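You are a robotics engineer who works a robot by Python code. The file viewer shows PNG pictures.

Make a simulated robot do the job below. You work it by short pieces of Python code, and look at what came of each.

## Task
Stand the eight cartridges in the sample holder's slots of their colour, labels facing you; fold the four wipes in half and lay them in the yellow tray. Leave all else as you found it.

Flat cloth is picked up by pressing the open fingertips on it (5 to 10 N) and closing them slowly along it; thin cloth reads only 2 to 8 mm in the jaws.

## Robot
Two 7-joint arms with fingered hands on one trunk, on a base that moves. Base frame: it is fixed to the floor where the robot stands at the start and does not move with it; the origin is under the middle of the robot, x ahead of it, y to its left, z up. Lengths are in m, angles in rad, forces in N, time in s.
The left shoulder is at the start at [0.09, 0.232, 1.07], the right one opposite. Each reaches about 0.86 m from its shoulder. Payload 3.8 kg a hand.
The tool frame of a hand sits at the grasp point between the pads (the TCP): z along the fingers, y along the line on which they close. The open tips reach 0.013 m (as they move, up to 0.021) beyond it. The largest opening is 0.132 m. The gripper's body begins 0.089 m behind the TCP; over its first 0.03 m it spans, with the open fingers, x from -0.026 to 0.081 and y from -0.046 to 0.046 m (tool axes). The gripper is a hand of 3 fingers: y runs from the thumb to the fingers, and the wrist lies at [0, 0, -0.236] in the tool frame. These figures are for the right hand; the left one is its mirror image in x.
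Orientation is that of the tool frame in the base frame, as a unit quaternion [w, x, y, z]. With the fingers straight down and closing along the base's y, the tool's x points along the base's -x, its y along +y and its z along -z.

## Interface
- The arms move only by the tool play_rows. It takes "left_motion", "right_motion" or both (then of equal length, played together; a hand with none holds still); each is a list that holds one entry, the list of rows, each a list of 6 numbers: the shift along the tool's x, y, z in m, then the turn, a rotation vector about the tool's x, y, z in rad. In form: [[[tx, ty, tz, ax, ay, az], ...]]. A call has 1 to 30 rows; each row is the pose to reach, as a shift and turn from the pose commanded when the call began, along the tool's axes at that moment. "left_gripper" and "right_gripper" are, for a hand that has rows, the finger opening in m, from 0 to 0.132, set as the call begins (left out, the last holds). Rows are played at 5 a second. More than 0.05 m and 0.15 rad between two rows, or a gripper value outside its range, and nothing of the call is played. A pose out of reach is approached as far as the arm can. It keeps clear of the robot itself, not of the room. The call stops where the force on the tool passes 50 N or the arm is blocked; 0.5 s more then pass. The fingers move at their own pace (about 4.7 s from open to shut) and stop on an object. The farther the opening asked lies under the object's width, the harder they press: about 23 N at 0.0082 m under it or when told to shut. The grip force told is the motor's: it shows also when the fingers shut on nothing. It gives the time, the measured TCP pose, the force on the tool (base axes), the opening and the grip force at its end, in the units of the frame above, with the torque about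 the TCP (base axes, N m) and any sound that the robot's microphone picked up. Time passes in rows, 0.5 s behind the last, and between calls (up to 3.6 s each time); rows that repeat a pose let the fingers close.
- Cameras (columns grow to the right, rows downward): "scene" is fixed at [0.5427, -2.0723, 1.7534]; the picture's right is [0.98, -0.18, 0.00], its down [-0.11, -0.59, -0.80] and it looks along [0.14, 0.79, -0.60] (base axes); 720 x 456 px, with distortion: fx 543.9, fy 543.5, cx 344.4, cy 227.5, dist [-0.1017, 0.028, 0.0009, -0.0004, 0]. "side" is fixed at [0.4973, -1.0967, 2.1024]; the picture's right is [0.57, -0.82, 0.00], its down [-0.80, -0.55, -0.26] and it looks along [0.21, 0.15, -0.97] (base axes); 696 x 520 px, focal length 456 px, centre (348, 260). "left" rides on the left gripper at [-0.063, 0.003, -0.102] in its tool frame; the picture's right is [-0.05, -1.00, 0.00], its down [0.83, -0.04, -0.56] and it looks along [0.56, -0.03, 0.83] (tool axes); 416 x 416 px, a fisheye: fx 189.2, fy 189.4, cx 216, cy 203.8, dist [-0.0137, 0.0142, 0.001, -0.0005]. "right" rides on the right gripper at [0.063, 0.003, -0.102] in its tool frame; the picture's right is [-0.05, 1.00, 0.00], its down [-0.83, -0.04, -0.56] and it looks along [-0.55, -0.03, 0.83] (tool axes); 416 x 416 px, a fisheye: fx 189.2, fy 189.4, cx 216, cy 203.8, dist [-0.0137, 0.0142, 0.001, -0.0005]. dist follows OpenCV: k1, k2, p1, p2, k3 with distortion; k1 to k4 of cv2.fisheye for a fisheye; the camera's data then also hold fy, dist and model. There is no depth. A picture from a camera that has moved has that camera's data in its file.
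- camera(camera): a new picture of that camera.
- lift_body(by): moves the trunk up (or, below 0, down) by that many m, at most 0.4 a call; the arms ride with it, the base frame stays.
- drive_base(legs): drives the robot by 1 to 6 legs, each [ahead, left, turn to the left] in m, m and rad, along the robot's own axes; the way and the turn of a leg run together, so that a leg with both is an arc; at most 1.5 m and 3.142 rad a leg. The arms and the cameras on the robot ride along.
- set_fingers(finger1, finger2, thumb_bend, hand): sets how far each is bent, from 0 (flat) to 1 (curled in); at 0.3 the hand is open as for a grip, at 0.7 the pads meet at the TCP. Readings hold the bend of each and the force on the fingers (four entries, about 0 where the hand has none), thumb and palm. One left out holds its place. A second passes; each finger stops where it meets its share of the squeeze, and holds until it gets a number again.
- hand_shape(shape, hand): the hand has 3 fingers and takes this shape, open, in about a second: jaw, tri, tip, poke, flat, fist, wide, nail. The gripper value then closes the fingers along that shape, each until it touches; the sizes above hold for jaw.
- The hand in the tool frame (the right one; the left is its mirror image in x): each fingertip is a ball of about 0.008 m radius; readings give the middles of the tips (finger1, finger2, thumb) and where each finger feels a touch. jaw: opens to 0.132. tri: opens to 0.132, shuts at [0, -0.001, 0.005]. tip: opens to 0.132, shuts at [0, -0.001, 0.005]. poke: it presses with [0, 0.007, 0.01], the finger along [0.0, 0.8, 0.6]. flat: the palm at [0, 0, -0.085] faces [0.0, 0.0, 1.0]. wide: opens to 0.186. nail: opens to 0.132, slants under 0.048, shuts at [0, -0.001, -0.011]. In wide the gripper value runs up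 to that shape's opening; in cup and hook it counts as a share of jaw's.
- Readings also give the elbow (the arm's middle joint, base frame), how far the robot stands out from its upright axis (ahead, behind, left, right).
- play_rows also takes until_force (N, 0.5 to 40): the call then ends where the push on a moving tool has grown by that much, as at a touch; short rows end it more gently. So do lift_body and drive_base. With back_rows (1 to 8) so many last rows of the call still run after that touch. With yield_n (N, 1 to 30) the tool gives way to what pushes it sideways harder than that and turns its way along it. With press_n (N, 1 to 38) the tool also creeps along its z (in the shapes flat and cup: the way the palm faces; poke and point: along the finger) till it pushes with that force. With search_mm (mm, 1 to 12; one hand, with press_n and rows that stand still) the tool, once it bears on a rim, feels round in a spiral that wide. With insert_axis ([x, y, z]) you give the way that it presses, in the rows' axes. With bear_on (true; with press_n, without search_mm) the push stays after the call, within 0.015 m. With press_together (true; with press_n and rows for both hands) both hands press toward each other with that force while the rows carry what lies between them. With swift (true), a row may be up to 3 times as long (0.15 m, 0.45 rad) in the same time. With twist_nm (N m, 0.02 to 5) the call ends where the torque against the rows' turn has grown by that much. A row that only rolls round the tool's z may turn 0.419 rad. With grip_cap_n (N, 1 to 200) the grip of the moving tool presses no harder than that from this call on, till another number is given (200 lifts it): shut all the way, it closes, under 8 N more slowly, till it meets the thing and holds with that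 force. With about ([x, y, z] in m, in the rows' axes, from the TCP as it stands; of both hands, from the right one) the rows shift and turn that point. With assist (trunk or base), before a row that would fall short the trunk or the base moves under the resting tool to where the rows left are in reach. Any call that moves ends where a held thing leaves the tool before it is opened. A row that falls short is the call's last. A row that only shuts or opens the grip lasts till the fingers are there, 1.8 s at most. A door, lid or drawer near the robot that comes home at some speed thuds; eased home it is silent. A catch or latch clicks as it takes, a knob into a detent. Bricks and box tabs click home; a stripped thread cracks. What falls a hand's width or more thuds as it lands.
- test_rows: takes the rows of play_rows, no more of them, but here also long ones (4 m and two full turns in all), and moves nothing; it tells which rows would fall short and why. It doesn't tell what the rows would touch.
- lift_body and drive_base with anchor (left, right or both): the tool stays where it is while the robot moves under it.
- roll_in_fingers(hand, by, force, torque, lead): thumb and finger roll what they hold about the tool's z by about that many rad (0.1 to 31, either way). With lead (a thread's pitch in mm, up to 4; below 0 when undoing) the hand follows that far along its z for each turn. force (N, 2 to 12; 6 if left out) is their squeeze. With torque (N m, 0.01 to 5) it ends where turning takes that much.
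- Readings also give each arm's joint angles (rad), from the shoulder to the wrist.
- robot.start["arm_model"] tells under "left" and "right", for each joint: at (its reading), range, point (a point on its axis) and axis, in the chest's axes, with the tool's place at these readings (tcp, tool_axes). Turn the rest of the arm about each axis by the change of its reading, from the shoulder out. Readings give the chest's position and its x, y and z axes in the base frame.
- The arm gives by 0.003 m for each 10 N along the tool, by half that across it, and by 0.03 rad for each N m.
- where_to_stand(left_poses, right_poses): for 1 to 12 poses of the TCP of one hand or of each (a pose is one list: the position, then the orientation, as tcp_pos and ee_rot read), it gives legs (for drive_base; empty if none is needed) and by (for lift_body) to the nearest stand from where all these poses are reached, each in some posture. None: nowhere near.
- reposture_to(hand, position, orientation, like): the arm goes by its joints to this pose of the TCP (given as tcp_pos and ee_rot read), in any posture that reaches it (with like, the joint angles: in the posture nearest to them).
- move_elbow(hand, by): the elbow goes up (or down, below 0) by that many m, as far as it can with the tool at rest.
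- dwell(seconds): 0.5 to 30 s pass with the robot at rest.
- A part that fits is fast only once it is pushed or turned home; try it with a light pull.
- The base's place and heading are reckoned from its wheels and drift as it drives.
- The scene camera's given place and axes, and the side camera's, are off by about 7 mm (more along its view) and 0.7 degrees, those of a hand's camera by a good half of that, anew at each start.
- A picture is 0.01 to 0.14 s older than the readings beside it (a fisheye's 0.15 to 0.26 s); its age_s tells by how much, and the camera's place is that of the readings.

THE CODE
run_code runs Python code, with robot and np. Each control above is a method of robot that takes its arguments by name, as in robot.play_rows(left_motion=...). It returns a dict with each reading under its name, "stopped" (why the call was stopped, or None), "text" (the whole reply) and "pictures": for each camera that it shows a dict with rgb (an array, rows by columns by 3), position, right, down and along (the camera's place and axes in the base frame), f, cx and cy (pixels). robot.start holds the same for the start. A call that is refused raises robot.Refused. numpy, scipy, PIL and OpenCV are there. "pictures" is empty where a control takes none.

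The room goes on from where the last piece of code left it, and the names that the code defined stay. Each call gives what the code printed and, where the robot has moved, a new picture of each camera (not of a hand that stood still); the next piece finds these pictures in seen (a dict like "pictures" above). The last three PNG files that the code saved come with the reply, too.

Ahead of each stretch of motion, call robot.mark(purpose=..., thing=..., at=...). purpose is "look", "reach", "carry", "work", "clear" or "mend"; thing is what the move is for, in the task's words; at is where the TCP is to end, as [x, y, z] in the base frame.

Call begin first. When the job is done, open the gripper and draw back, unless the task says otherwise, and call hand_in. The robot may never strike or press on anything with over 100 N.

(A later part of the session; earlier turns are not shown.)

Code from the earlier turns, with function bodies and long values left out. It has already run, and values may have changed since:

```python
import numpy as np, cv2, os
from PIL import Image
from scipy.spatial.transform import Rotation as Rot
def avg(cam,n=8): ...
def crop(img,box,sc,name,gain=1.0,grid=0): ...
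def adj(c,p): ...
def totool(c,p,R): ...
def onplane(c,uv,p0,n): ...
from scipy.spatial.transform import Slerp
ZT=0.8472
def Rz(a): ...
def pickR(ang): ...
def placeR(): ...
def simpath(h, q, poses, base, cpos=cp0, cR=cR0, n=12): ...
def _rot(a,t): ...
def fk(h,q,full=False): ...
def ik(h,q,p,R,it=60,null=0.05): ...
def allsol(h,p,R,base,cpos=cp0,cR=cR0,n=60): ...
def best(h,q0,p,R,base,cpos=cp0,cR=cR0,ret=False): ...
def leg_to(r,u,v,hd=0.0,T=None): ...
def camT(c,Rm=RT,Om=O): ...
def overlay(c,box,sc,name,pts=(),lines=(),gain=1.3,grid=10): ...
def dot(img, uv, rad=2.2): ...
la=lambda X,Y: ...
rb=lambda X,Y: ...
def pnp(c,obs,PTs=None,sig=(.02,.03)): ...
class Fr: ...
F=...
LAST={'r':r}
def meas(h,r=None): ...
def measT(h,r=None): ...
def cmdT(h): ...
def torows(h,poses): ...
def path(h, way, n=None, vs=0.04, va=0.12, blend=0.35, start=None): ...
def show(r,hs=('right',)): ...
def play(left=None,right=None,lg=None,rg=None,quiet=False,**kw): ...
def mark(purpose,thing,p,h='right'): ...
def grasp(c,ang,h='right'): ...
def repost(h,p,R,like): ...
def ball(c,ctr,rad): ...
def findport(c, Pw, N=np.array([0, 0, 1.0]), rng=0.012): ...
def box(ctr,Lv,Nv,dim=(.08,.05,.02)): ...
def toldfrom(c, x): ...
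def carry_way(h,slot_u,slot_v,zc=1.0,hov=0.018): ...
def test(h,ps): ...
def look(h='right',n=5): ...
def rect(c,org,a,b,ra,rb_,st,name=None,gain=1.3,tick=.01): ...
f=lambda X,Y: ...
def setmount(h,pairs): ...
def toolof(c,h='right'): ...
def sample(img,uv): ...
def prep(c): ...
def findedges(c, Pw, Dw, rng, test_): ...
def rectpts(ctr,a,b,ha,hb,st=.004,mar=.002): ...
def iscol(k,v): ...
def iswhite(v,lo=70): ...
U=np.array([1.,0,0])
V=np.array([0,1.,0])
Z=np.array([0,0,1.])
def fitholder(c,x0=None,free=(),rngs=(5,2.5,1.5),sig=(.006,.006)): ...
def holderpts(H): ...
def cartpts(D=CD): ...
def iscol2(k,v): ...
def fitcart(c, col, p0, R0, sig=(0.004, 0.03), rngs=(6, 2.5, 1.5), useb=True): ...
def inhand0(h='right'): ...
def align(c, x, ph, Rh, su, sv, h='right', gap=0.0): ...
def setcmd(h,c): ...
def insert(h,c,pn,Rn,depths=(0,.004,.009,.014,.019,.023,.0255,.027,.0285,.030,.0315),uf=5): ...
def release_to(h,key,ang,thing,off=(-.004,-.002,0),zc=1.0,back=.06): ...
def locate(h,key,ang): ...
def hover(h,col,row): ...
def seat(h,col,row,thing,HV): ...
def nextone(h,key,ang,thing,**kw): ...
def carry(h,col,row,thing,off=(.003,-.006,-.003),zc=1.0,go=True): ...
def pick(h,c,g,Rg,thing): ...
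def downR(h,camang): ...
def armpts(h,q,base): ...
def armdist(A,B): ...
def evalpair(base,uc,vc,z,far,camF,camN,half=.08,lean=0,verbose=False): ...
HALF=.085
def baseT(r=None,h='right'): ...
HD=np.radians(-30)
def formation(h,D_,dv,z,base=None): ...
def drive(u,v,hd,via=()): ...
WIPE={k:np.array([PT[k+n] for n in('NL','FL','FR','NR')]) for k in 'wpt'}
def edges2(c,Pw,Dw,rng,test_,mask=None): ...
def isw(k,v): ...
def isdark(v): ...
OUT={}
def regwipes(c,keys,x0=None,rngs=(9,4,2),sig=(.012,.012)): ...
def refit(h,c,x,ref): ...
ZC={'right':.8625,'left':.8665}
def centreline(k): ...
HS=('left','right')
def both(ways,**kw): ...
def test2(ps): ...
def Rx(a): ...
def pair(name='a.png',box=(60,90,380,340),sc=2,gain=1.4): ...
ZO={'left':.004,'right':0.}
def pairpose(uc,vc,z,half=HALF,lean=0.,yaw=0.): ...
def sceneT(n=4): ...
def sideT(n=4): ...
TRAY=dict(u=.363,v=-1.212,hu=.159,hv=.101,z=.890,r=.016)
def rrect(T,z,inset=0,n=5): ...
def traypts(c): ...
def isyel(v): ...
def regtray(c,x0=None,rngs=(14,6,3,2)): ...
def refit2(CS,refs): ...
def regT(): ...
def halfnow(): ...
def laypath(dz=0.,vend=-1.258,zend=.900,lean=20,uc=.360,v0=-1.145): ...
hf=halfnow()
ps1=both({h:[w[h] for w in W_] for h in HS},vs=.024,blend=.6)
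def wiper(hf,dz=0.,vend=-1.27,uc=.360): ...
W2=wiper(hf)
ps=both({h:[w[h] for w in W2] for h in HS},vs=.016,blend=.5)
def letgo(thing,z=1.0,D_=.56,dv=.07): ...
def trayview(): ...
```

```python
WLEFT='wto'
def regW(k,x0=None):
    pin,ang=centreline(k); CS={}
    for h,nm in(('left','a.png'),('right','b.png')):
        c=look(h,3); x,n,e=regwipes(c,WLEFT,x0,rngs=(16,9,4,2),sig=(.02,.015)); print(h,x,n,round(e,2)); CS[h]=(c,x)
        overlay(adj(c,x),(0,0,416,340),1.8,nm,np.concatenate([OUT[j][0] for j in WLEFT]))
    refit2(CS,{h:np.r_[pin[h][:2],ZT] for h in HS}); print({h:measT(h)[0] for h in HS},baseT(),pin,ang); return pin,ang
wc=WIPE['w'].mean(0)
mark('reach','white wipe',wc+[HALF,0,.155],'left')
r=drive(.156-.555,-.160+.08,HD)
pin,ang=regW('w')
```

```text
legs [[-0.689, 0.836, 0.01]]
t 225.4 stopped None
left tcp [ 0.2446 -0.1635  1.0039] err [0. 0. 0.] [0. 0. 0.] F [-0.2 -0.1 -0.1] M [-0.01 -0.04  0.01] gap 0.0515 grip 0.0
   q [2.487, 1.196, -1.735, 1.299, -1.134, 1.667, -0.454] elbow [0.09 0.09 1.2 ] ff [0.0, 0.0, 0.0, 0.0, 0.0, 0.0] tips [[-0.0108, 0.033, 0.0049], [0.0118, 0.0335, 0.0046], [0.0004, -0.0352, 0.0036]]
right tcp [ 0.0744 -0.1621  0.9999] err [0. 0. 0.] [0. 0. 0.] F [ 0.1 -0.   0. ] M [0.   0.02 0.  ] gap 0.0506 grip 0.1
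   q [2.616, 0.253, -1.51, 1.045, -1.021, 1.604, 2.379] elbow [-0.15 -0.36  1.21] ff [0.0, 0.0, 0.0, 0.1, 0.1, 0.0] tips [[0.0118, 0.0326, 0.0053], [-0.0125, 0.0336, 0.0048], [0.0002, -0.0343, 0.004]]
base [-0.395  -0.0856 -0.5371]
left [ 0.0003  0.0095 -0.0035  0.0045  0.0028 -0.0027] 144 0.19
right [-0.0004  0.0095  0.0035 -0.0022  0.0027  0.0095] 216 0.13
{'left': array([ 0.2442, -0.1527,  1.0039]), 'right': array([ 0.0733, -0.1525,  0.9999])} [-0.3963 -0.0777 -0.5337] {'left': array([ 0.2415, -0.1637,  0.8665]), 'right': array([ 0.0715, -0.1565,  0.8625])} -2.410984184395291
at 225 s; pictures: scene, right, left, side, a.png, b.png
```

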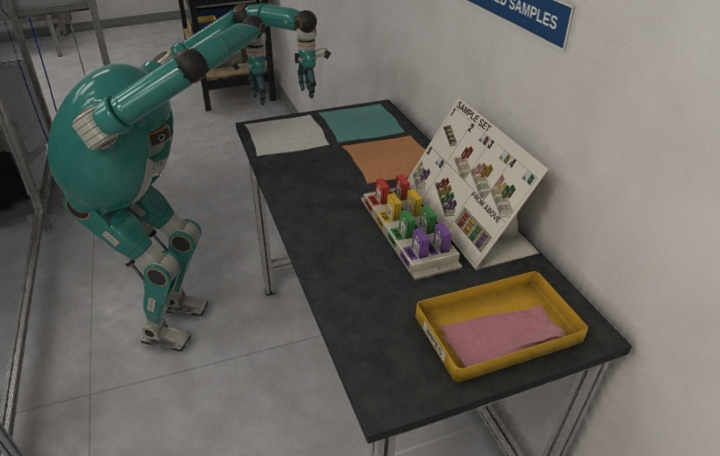

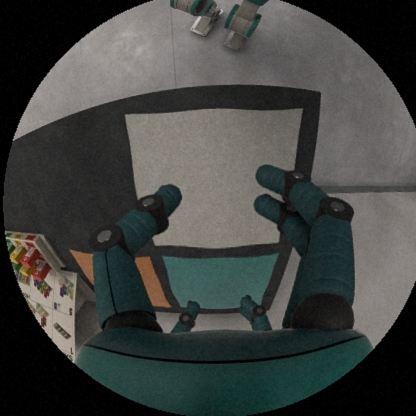

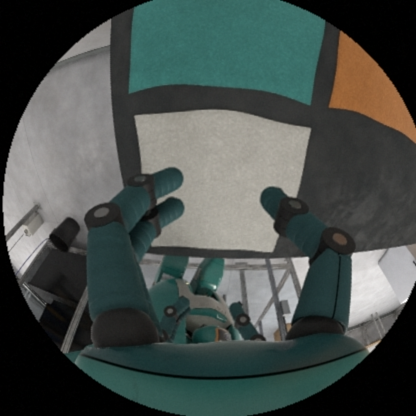

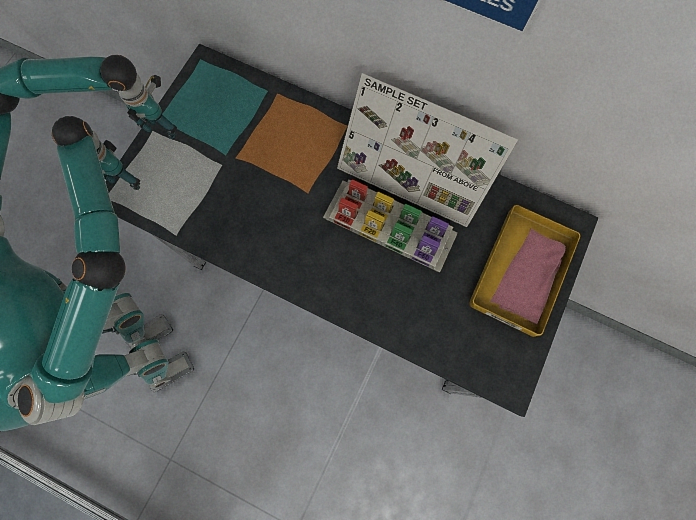

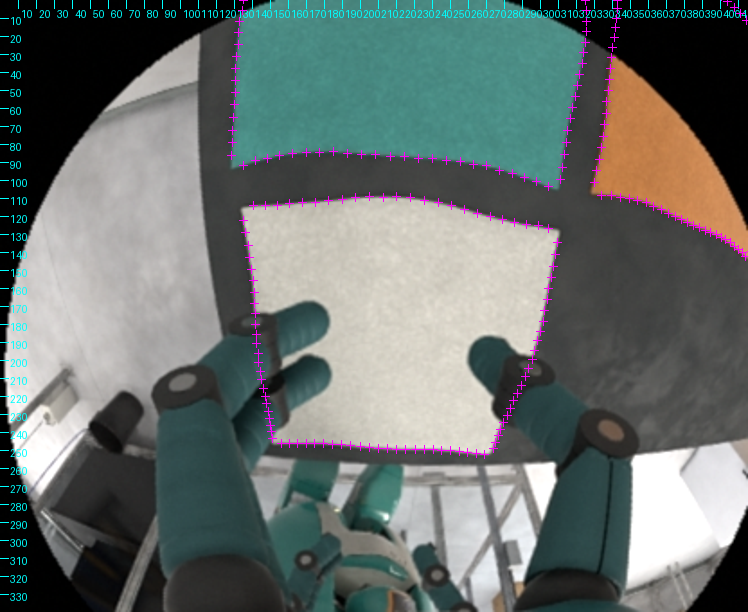

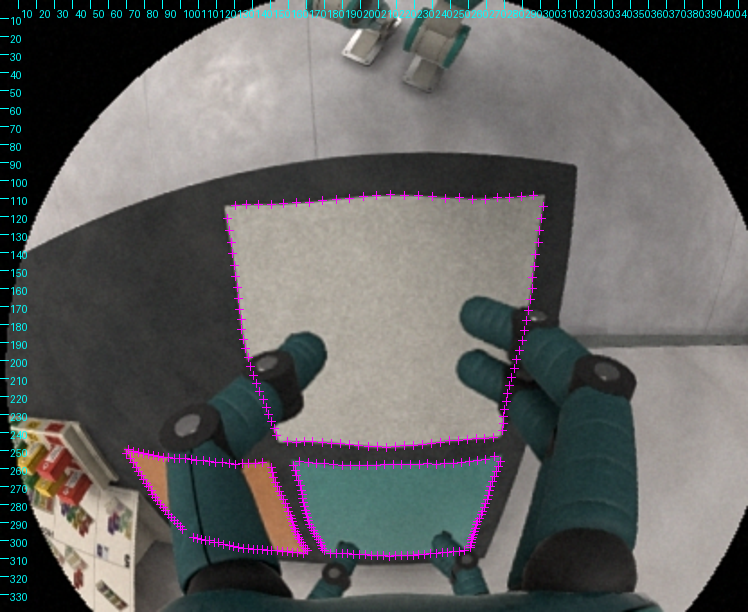

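```python
ROLLS={'left':.015,'right':.010}
def pinchdown(pin,ang,thing,off={'left':0,'right':.002},pitch={'left':0,'right':0}):
    RW={'left':Rx(ROLLS['left'])@downR('left',ang),'right':Rx(ROLLS['right'])@downR('right',180+ang)}
    RW={h:Rot.from_euler('y',pitch[h]).as_matrix()@RW[h] for h in HS}
    ps=both({h:[(pin[h]+[0,off[h],.04],RW[h]),(pin[h]+[0,off[h],.005],RW[h])] for h in HS},vs=.025)
    if not test2({h:ps[h]+[(ps[h][-1][0]-[0,0,.012],RW[h])] for h in HS}): return None
    mark('reach',thing,pin['left'],'left')
    r=play(**ps,lg=.05,rg=.05,quiet=True)
    if r['stopped']: show(r,HS); return None
    r=play(**{h:[cmdT(h)]*5 for h in HS},press_n=6.5)
    lev={h:round(float((F[h].R.T@r[h+'_ft_torque'])[0]/max(r[h+'_wrist_force'][2],1)),4) for h in HS}; print('lever',lev); return lev
def pinch(lev,thing):
    mark('work',thing,cmdT('left')[0],'left')
    adjr={h:float(np.clip((lev[h]+.004)*.3,-.008,.008)) for h in HS}
    r=play(**{h:[(cmdT(h)[0],Rx(adjr[h])@cmdT(h)[1])]*14 for h in HS},press_n=7,lg=0,rg=0)
    return all(r[h+'_gripper_force']>15 for h in HS)
def pair(name='a.png',box=(60,90,380,340),sc=2,gain=1.4):
    cs_=[F[h].cam(robot.camera(camera=h)['pictures'][h]) for h in HS]
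    Image.fromarray(np.clip(np.concatenate([cv2.resize(c['rgb'][box[1]:box[3],box[0]:box[2]],None,fx=sc,fy=sc,interpolation=cv2.INTER_CUBIC) for c in cs_],1)*gain,0,255).astype(np.uint8)).save(name); return cs_
lev=pinchdown(pin,ang,'white wipe')
if lev and all(6>LAST['r'][h+'_wrist_force'][2]*0 and LAST['r'][h+'_wrist_force'][2]>3 for h in HS):
    print(pinch(lev,'white wipe')); _=pair(gain=1.2)
```

```text
t 228.7 stopped None
left tcp [ 0.2412 -0.1641  0.8653] err [0. 0. 0.] [0. 0. 0.] F [-0.  -0.7  6.7] M [-0.2  -0.05  0.02] gap 0.0499 grip 0.1
   q [2.267, 1.182, -1.778, 1.45, -1.227, 1.381, -0.407] elbow [0.11 0.1  1.15] ff [0.0, 0.0, 0.0, 0.0, 0.1, 0.0] tips [[-0.0108, 0.033, 0.0049], [0.0118, 0.0335, 0.0046], [0.0002, -0.034, 0.0046]]
right tcp [ 0.071  -0.1537  0.8614] err [0. 0. 0.] [0. 0. 0.] F [ 0.  -0.6  9.6] M [-0.06  0.02  0.01] gap 0.0491 grip 0.1
   q [2.431, 0.237, -1.634, 1.244, -1.154, 1.344, 2.52] elbow [-0.13 -0.37  1.15] ff [0.1, 0.0, 0.0, 0.0, 0.1, 0.0] tips [[0.0118, 0.0326, 0.0053], [-0.0125, 0.0336, 0.0048], [0.0002, -0.0343, 0.004]]
   ["left joints allow a turn about the tool's z of: [2.618, -3.665]", "right joints allow a turn about the tool's z of: [0.524, -5.585]"]
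lever {'left': -0.0298, 'right': -0.006}
t 232.0 stopped None
left tcp [ 0.2408 -0.1622  0.8622] err [0. 0. 0.] [0. 0. 0.] F [-2.1  2.5  9.1] M [ 0.06 -0.1  -0.02] gap 0.0121 grip 23.2
   q [2.262, 1.187, -1.777, 1.459, -1.234, 1.372, -0.405] elbow [0.11 0.1  1.15] ff [0.0, 0.1, 0.0, 0.0, 0.1, 0.0] tips [[-0.0124, -0.0017, 0.0022], [0.0122, 0.0038, 0.0005], [0.0005, -0.0128, 0.0011]]
right tcp [ 0.0717 -0.1541  0.8592] err [0. 0. 0.] [0. 0. 0.] F [ 2.2 -0.8  3.9] M [-0.02  0.03  0.01] gap 0.0059 grip 22.5
   q [2.426, 0.237, -1.635, 1.243, -1.155, 1.342, 2.517] elbow [-0.13 -0.37  1.15] ff [0.0, 0.1, 0.0, 0.0, 0.0, 0.1] tips [[0.0122, 0.0115, 0.0032], [-0.0121, 0.0136, 0.0022], [-0.0001, 0.0058, -0.0003]]
   ["left joints allow a turn about the tool's z of: [2.618, -3.665]", "right joints allow a turn about the tool's z of: [0.524, -5.585]"]
True
at 233 s; pictures: scene, right, left, side, a.png
```

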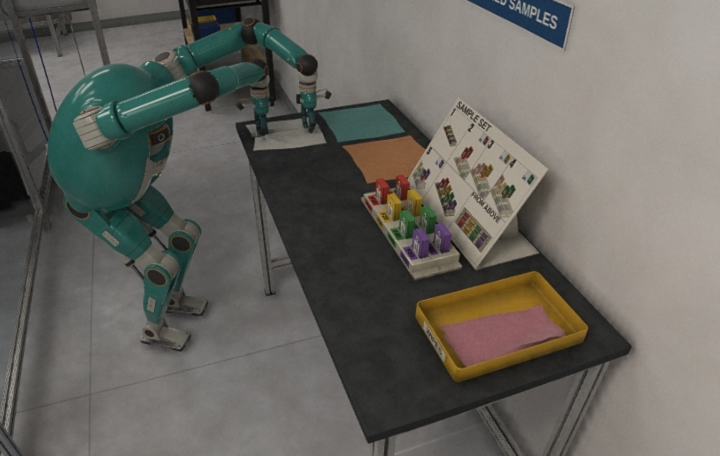

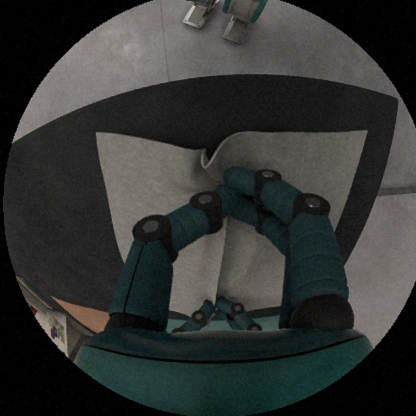

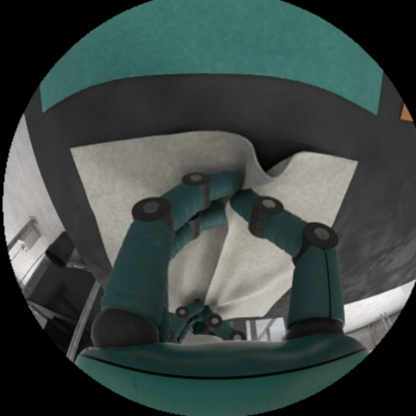

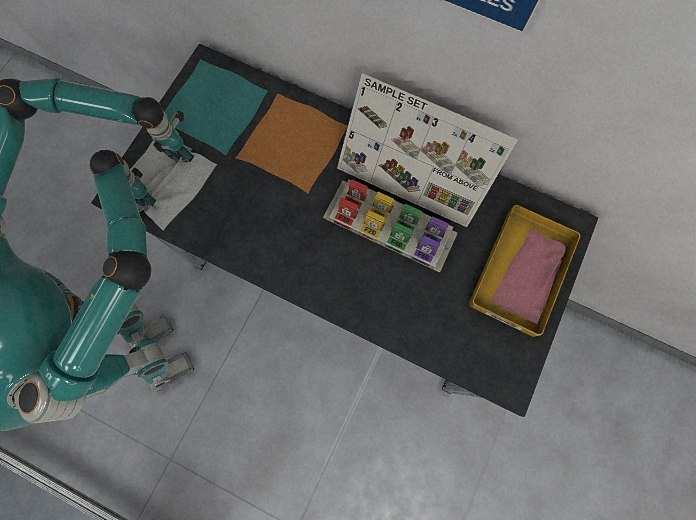

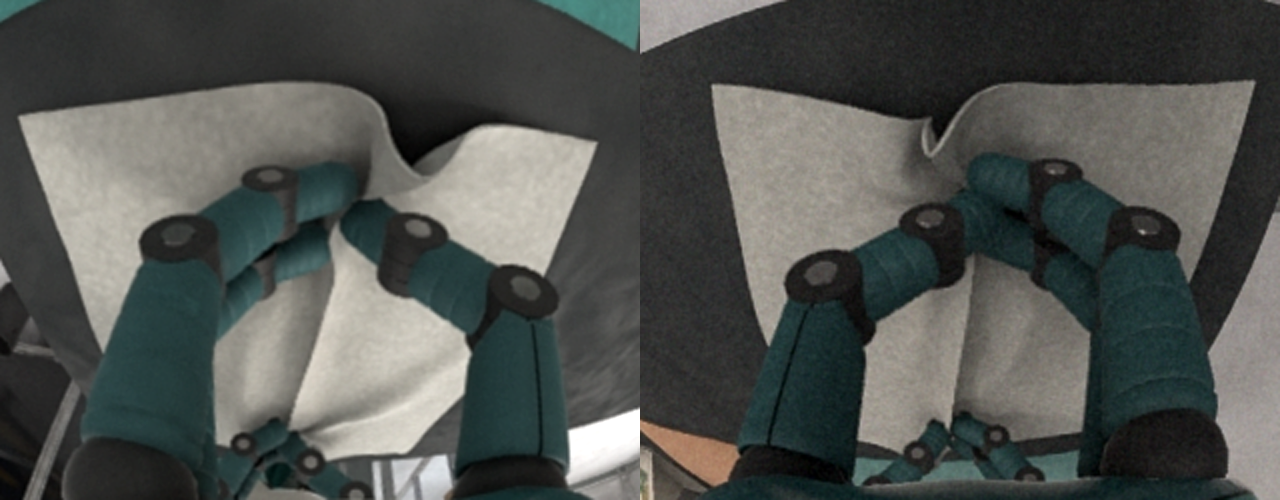

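```python
def liftup(thing,cands=((.52,.05,1.07,6),(.50,.05,1.07,3),(.50,.04,1.07,0),(.52,.02,1.07,0),(.53,-.03,1.07,0)),shrink=.0012):
    b=baseT(); pl,pr_=cmdT('left')[0],cmdT('right')[0]; mid=(pl+pr_)/2; d=pl-pr_; hf=np.linalg.norm(d[:2])/2-shrink; yw=np.arctan2(d[1],d[0]); a=b[2]-HD
    for du,dv,z,ln in cands:
        e=np.array([b[0],b[1],0])+Rz(a)@[du,dv,0]
        W_=[pairpose(mid[0],mid[1],.93,hf,0,yw),pairpose(mid[0]+.15*(e[0]-mid[0]),mid[1]+.15*(e[1]-mid[1]),.995,hf,0,yw*.5),pairpose(e[0],e[1],z,hf,np.radians(ln),a)]
        ps=both({h:[w[h] for w in W_] for h in HS},vs=.019,blend=.7)
        if test2(ps):
            print('carry pose',du,dv,z,ln); mark('work',thing,ps['left'][-1][0],'left'); return play(**ps)
r=liftup('white wipe')
def hangview():
    cS=sceneT(1); m=(measT('left')[0]+measT('right')[0])/2
    rect(cS,[0,m[1],0],U,-Z,(m[0]-.17,m[0]+.17),(-m[2]-.05,-m[2]+.18),.0004,'b.png',1.6,.02); return pair(box=(110,80,330,330),sc=2.2,gain=1.3)
_=hangview()
```

```text
carry pose 0.52 0.05 1.07 6
t 234.1 stopped stopped in row 3 (right hand): the held thing left the tool; the commanded pose is now the measured one
left tcp [ 0.2404 -0.1626  0.8964] err [0. 0. 0.] [0. 0. 0.] F [ 0.   0.  -0.2] M [0.   0.01 0.01] gap 0.0055 grip 22.9
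   q [2.309, 1.197, -1.749, 1.442, -1.211, 1.447, -0.412] elbow [0.11 0.1  1.16] ff [0.1, 0.0, 0.1, 0.1, 0.0, 0.0] tips [[-0.012, -0.0021, 0.0039], [0.0116, 0.0003, 0.001], [0.0001, -0.0135, 0.0022]]
right tcp [ 0.0716 -0.1542  0.8959] err [0. 0. 0.] [0. 0. 0.] F [ 0.1 -0.3 -0.3] M [ 0.06  0.02 -0.01] gap 0.0 grip 22.9
   q [2.477, 0.255, -1.599, 1.22, -1.117, 1.403, 2.508] elbow [-0.13 -0.37  1.17] ff [0.1, 0.0, 0.1, 0.0, 0.1, 0.0] tips [[0.0116, 0.0049, 0.0022], [-0.012, 0.0119, 0.0029], [0.0002, 0.0117, -0.0018]]
   ["left joints allow a turn about the tool's z of: [2.618, -3.491]", "right joints allow a turn about the tool's z of: [0.524, -5.585]", 'stopped in row 3 (right hand): the held thing left the tool; the commanded pose is now the measured one']
at 234 s; pictures: scene, right, left, side, b.png, a.png
```

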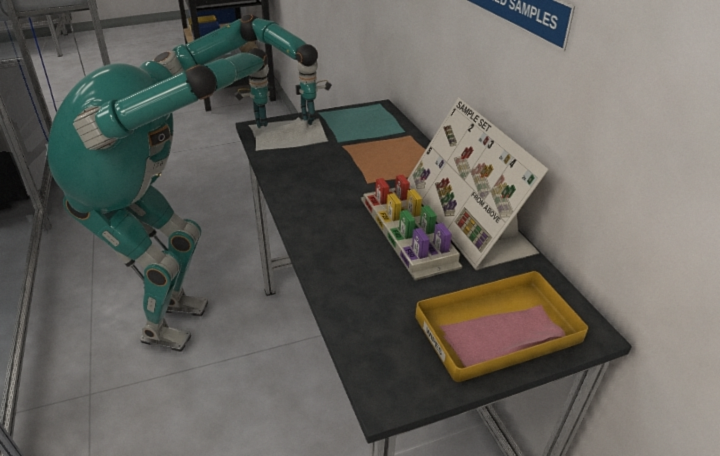

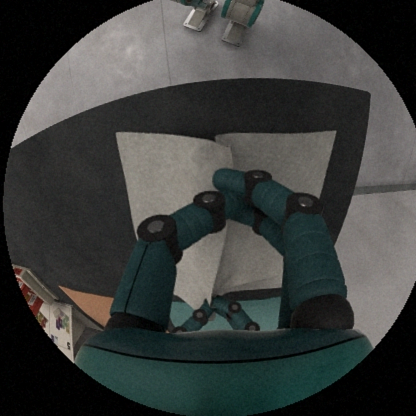

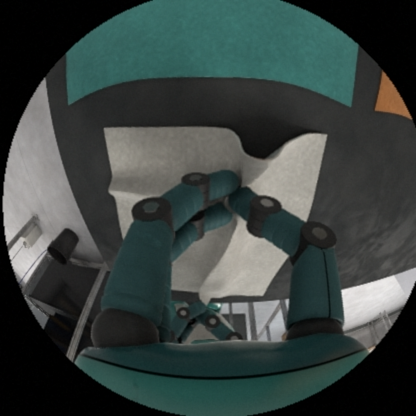

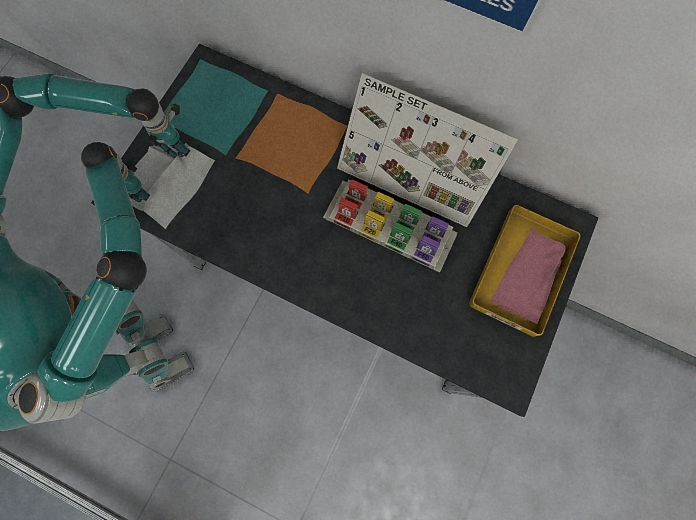

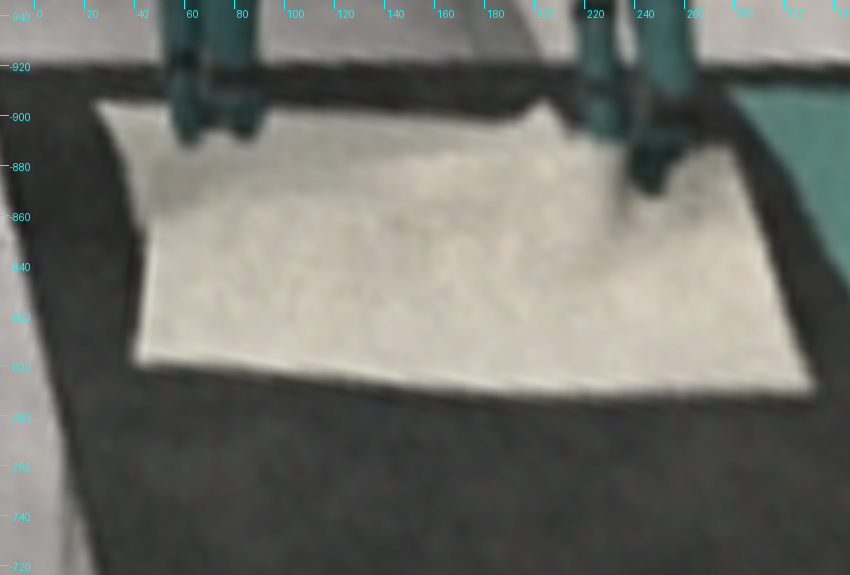

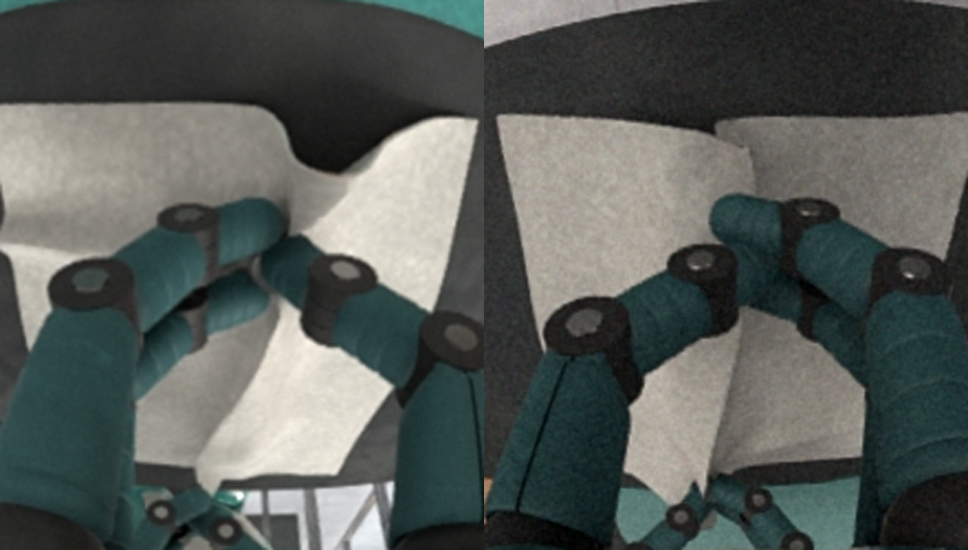

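```python
print(LAST['r']['right_bend'],LAST['r']['left_bend'])
cl,cr=look('left',3),look('right',4); cD=sideT(3); cS=sceneT(3)
rect(cr,[0,0,.850],-V,-U,(.0,.32),(-.32,.0),.0004,'a.png',1.9,.02)
rect(cl,[0,0,.850],-V,-U,(.0,.32),(-.32,.0),.0004,'b.png',1.3,.02)
crop(cS['rgb'],(235,100,345,160),10,'c.png',1.2,10)
```

```text
[0.72, 0.7, 0.82] [0.74, 0.74, 0.66]
at 234 s; pictures: a.png, b.png, c.png
```

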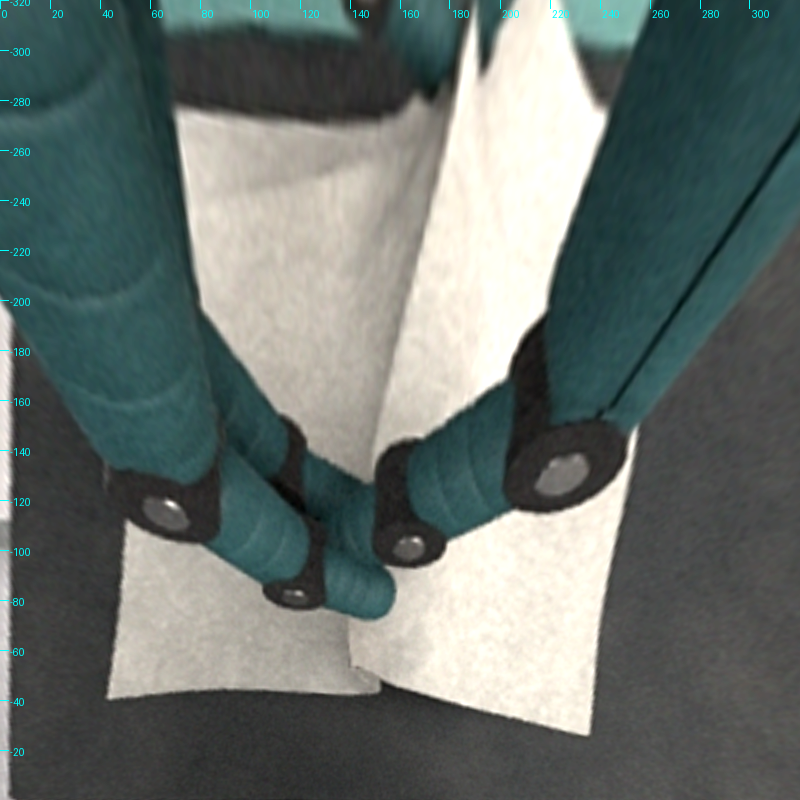

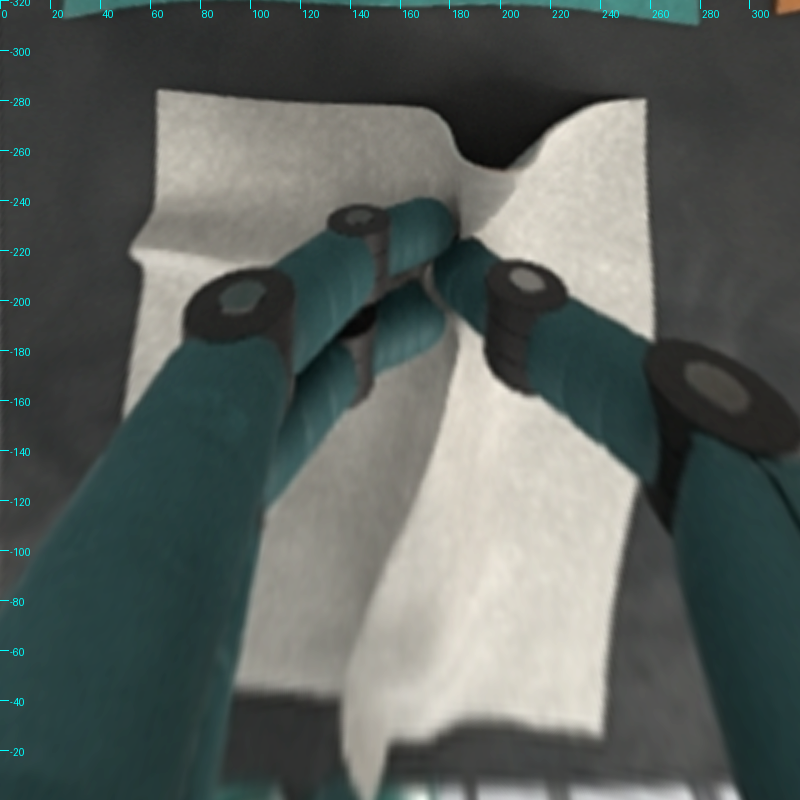

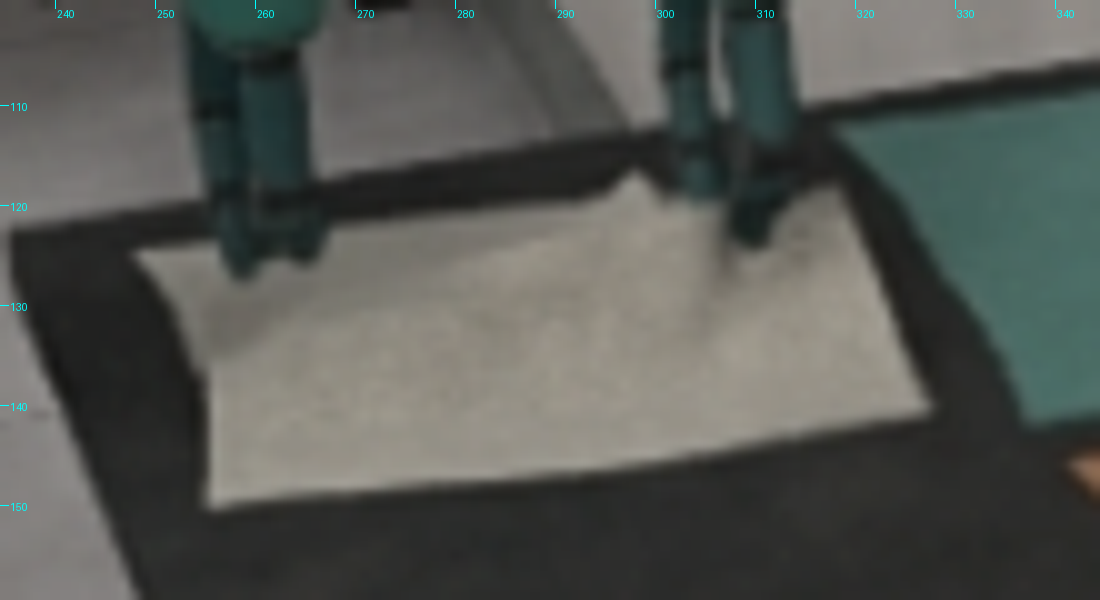

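```python
Rn=Rx(.008)@downR('right',180-6); tgt=np.array([.076,-.146,ZC['right']])
mark('mend','white wipe',tgt,'right')
p,R=cmdT('right')
ps=[(p+(tgt+[0,0,.036]-p)*t,Slerp([0,1],Rot.from_matrix([R,Rn]))(t).as_matrix()) for t in(.15,.4,.65,.85,1,1)]
ps+=path('right',[(tgt+[0,0,.004],Rn)],vs=.01,start=ps[-1])
r=play(right=ps,rg=.036)
c=look('right',2); crop(c['rgb'],(90,100,350,300),3.5,'a.png',1.8)
```

```text
t 236.9 stopped None
right tcp [ 0.0764 -0.146   0.8664] err [ 0.0004 -0.     -0.0001] [-0.002  0.001  0.004] F [0.2 0.3 0.4] M [-0.03  0.03  0.  ] gap 0.0365 grip 0.1
   q [2.443, 0.208, -1.63, 1.192, -1.138, 1.361, 2.567] elbow [-0.13 -0.36  1.15] ff [0.0, 0.0, 0.0, 0.0, 0.0, 0.0] tips [[0.0121, 0.026, 0.0055], [-0.0125, 0.0256, 0.0059], [0.0001, -0.026, 0.0048]]
   ["right joints allow a turn about the tool's z of: [1.047, -5.585]"]
at 237 s; pictures: scene, right, side, a.png
```

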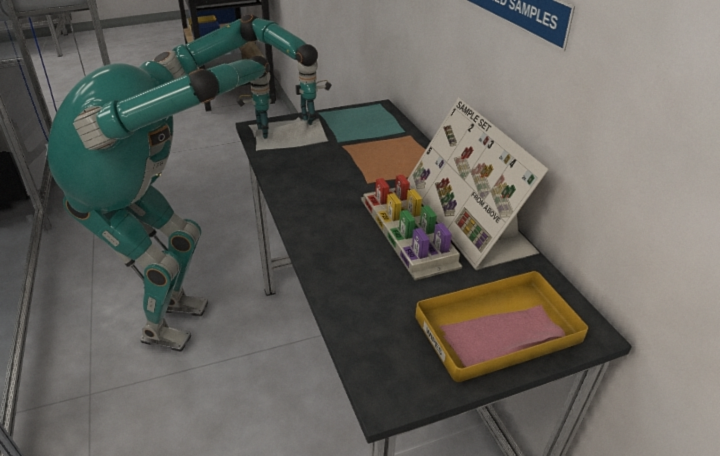

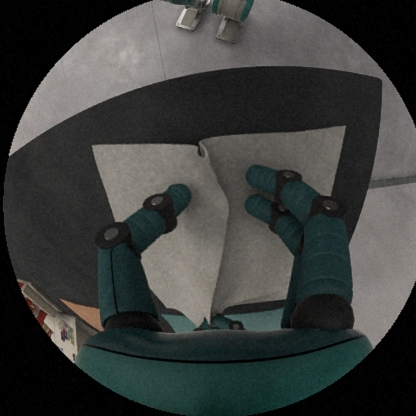

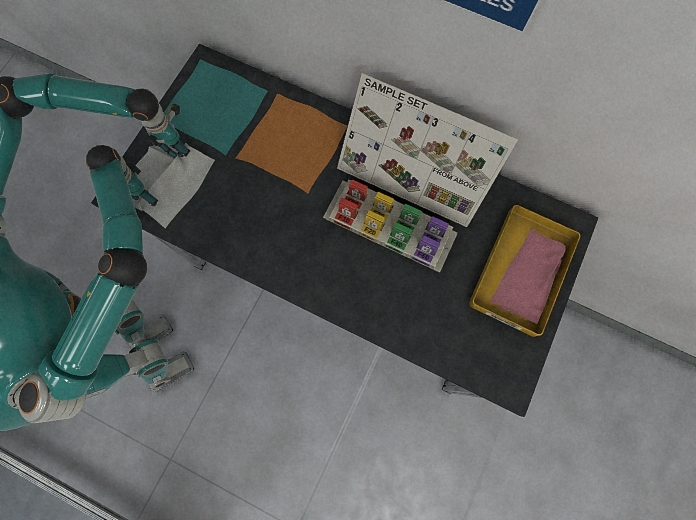

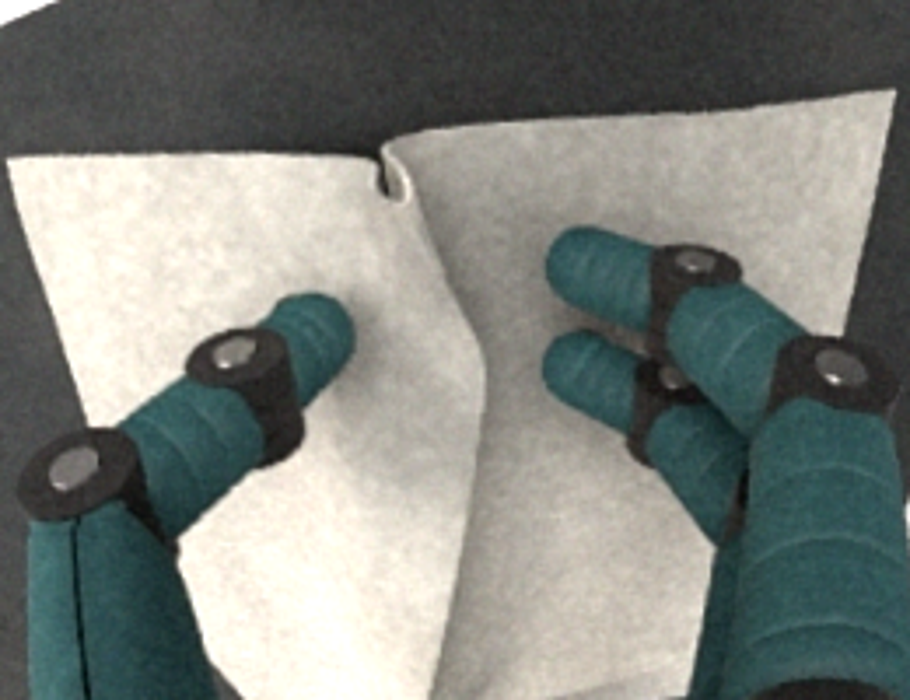

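```python
r=play(right=[cmdT('right')]*7,press_n=3.5,rg=.012); print(r['right_bend'])
c=look('right',1); crop(c['rgb'],(130,110,310,270),4,'a.png',1.8)
r=play(right=[cmdT('right')]*4,press_n=3,rg=0); print(r['right_bend'])
c=look('right',1); crop(c['rgb'],(130,110,310,270),4,'b.png',1.8)
```

```text
t 240.2 stopped None
right tcp [ 0.0765 -0.1463  0.861 ] err [0. 0. 0.] [0. 0. 0.] F [ 0.4 -0.1  2.5] M [-0.02  0.05  0.  ] gap 0.0044 grip 0.1
   q [2.435, 0.204, -1.635, 1.196, -1.143, 1.353, 2.569] elbow [-0.13 -0.36  1.15] ff [0.1, 0.0, 0.0, 0.0, 0.0, 0.1] tips [[0.0117, 0.0104, 0.0048], [-0.0113, 0.0077, 0.0043], [0.0005, -0.0093, 0.0029]]
   ["right joints allow a turn about the tool's z of: [1.047, -5.585]"]
[0.69, 0.7, 0.69]
t 241.4 stopped None
right tcp [ 0.0768 -0.1457  0.8601] err [0. 0. 0.] [0. 0. 0.] F [0.8 0.3 3. ] M [0.   0.03 0.01] gap 0.0035 grip 23.5
   q [2.435, 0.202, -1.635, 1.192, -1.143, 1.351, 2.569] elbow [-0.13 -0.36  1.15] ff [0.0, 0.1, 0.1, 0.1, 0.0, 0.1] tips [[0.0118, 0.0068, 0.0031], [-0.012, 0.0064, 0.0036], [0.0003, -0.0071, 0.0021]]
   ["right joints allow a turn about the tool's z of: [1.047, -5.585]"]
[0.71, 0.71, 0.69]
at 243 s; pictures: scene, right, side, a.png, b.png
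```

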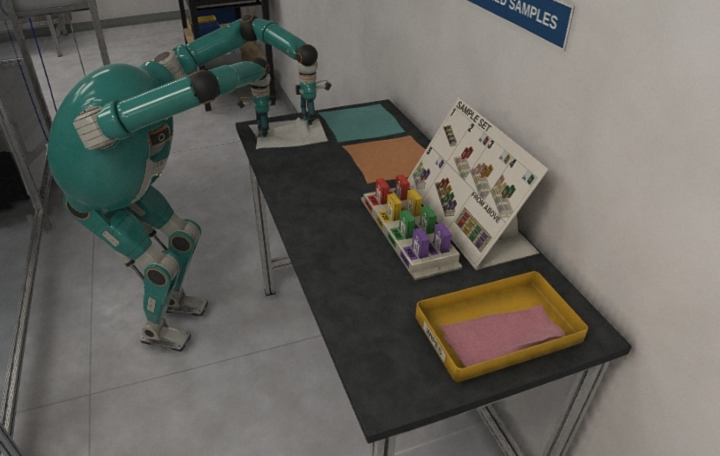

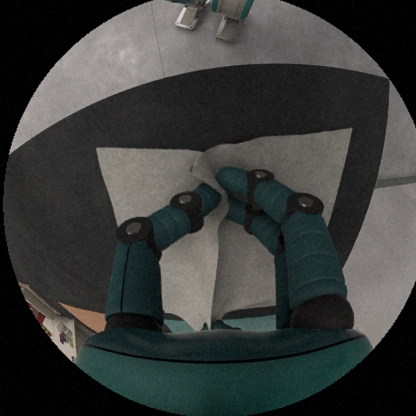

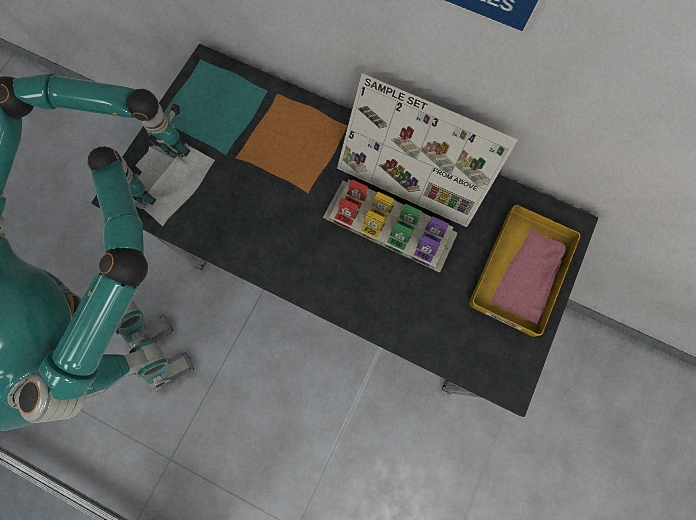

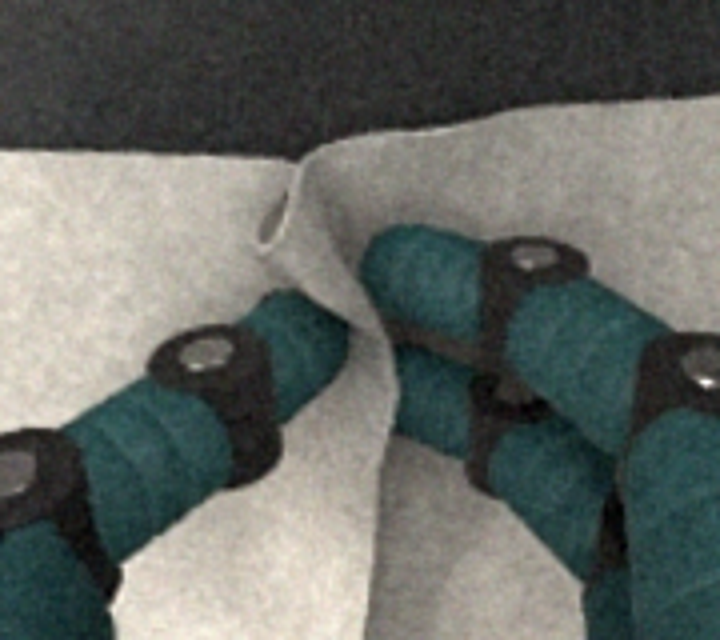

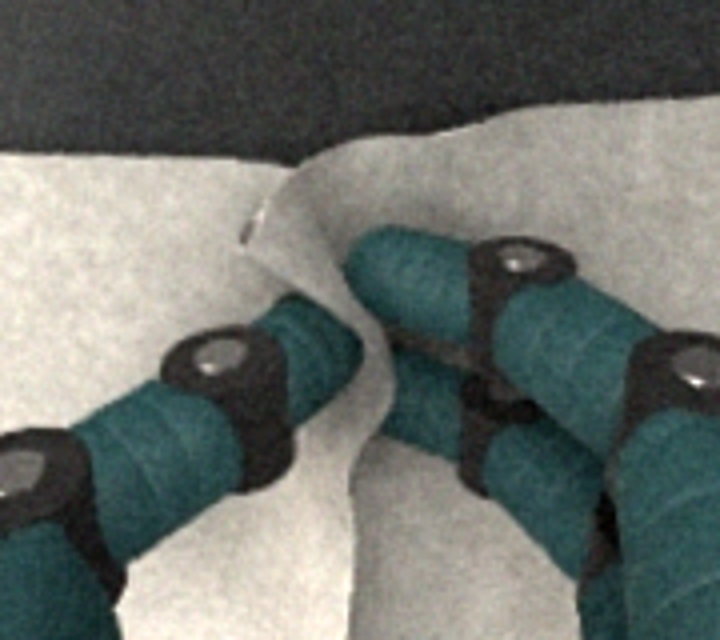

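```python
r=liftup('white wipe',shrink=0.)
_=hangview()
```

```text
carry pose 0.52 0.05 1.07 6
t 246.6 stopped None
left tcp [ 0.2061 -0.0332  1.0743] err [-0.0003  0.0004  0.0003] [ 0.002  0.001 -0.002] F [-1.1 -0.4 -0.4] M [ 0.08 -0.06 -0.01] gap 0.0053 grip 22.7
   q [2.63, 1.457, -1.677, 1.504, -1.171, 1.955, -0.461] elbow [0.06 0.19 1.21] ff [0.0, 0.0, 0.0, 0.1, 0.0, 0.0] tips [[-0.012, -0.0021, 0.0039], [0.0122, -0.001, 0.0007], [0.0001, -0.0135, 0.0022]]
right tcp [ 0.0416 -0.0323  1.0688] err [-0.0004 -0.0004 -0.0012] [-0.005 -0.004 -0.009] F [ 0.6 -0.3 -0.5] M [ 0.06 -0.01  0.  ] gap 0.0033 grip 22.9
   q [2.779, 0.024, -1.374, 0.757, -0.92, 1.688, 2.461] elbow [-0.17 -0.26  1.23] ff [0.1, 0.1, 0.1, 0.1, 0.0, 0.0] tips [[0.0118, 0.0068, 0.0031], [-0.0119, 0.0065, 0.0032], [0.0001, -0.006, 0.0023]]
   ["left joints allow a turn about the tool's z of: [2.443, -3.491]", "right joints allow a turn about the tool's z of: [0.698, -5.411]"]
at 248 s; pictures: scene, right, left, side, b.png, a.png
```

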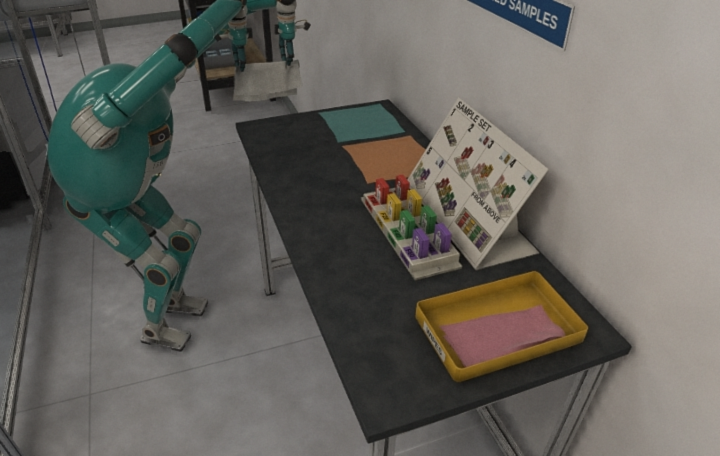

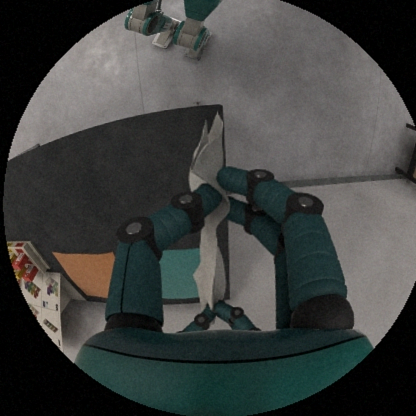

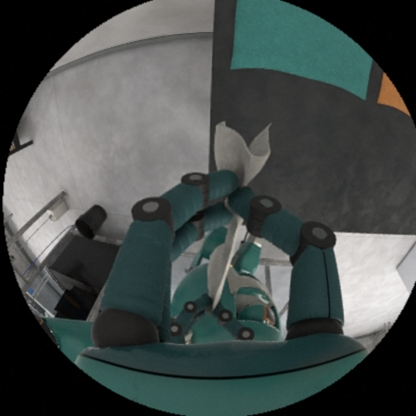

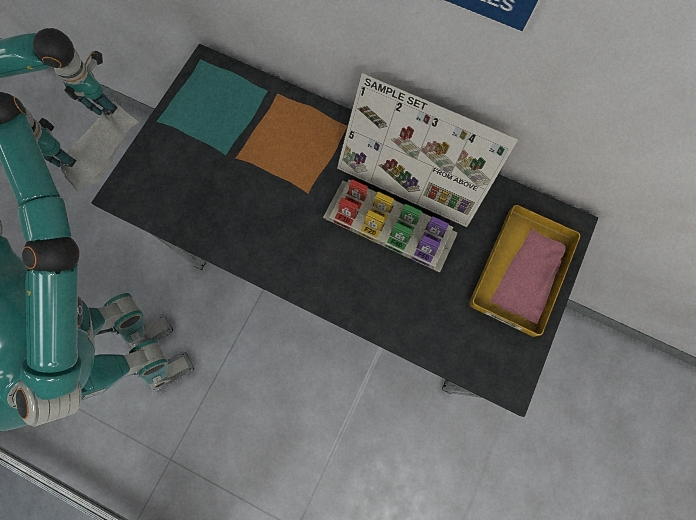

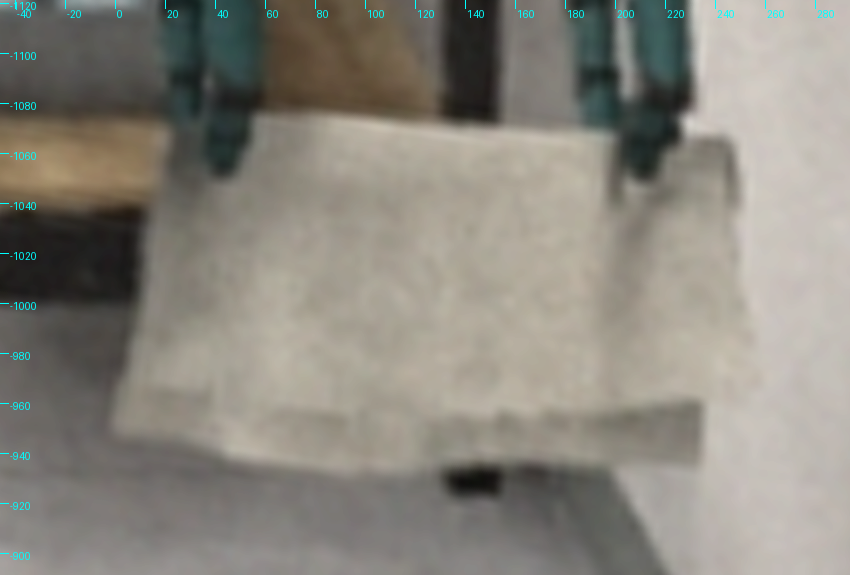

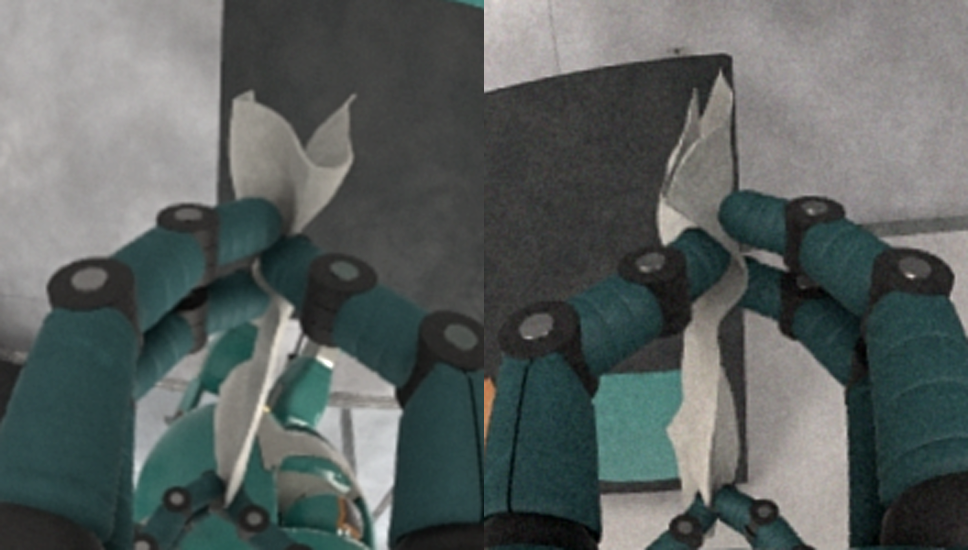

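```python
def regT():
    CS={}
    for h,nm in(('left','a.png'),('right','b.png')):
        c=look(h,2); x,n,e=regtray(c); print(h,x,n,round(e,2)); CS[h]=(c,x)
        overlay(adj(c,x),(60,30,400,300),2,nm,[],[rrect(TRAY,TRAY['z']),rrect(TRAY,ZT)],gain=1.5)
    before=(cmdT('left')[0]-cmdT('right')[0])
    refit2(CS,{h:np.r_[measT(h)[0][:2],.88] for h in HS}); print({h:measT(h)[0] for h in HS},baseT(),'span',before,cmdT('left')[0]-cmdT('right')[0])
mark('carry','white wipe',[.385,-1.078,1.074],'left')
r=drive(-.220,-1.128,HD,via=[(-.375,-1.03,HD)])
regT()
```

```text
legs [[0.499, -0.812, 0.01], [0.183, -0.007, 0.0]]
t 256.7 stopped None
left tcp [ 0.3712 -1.075   1.0737] err [0. 0. 0.] [0. 0. 0.] F [-1.4  0.  -0.2] M [-0.   -0.08 -0.02] gap 0.0053 grip 22.9
   q [2.628, 1.457, -1.679, 1.504, -1.171, 1.955, -0.461] elbow [ 0.23 -0.85  1.21] ff [0.1, 0.1, 0.0, 0.0, 0.0, 0.0] tips [[-0.012, -0.0021, 0.0039], [0.0122, -0.001, 0.0007], [0.0001, -0.0135, 0.0022]]
right tcp [ 0.2067 -1.0722  1.0683] err [0. 0. 0.] [0. 0. 0.] F [ 0.8 -0.1 -0.7] M [ 0.01 -0.01  0.  ] gap 0.0033 grip 23.0
   q [2.779, 0.026, -1.374, 0.761, -0.92, 1.686, 2.463] elbow [-0.   -1.3   1.23] ff [0.0, 0.0, 0.0, 0.0, 0.0, 0.1] tips [[0.0118, 0.0068, 0.0031], [-0.0119, 0.0065, 0.0032], [0.0001, -0.006, 0.0023]]
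base [-0.2396 -1.1136 -0.5397]
left [-0.0283 -0.0091 -0.0063  0.0002  0.0002  0.0112] 40 0.08
right [ 0.0053 -0.0132  0.0007  0.0001 -0.0006  0.024 ] 42 0.13
{'left': array([ 0.3428, -1.0849,  1.0737]), 'right': array([ 0.2119, -1.0839,  1.0683])} [-0.2335 -1.1331 -0.5221] span [ 0.1645 -0.0027  0.0054] [ 0.1309 -0.001   0.0054]
at 258 s; pictures: scene, right, left, side, a.png, b.png
```

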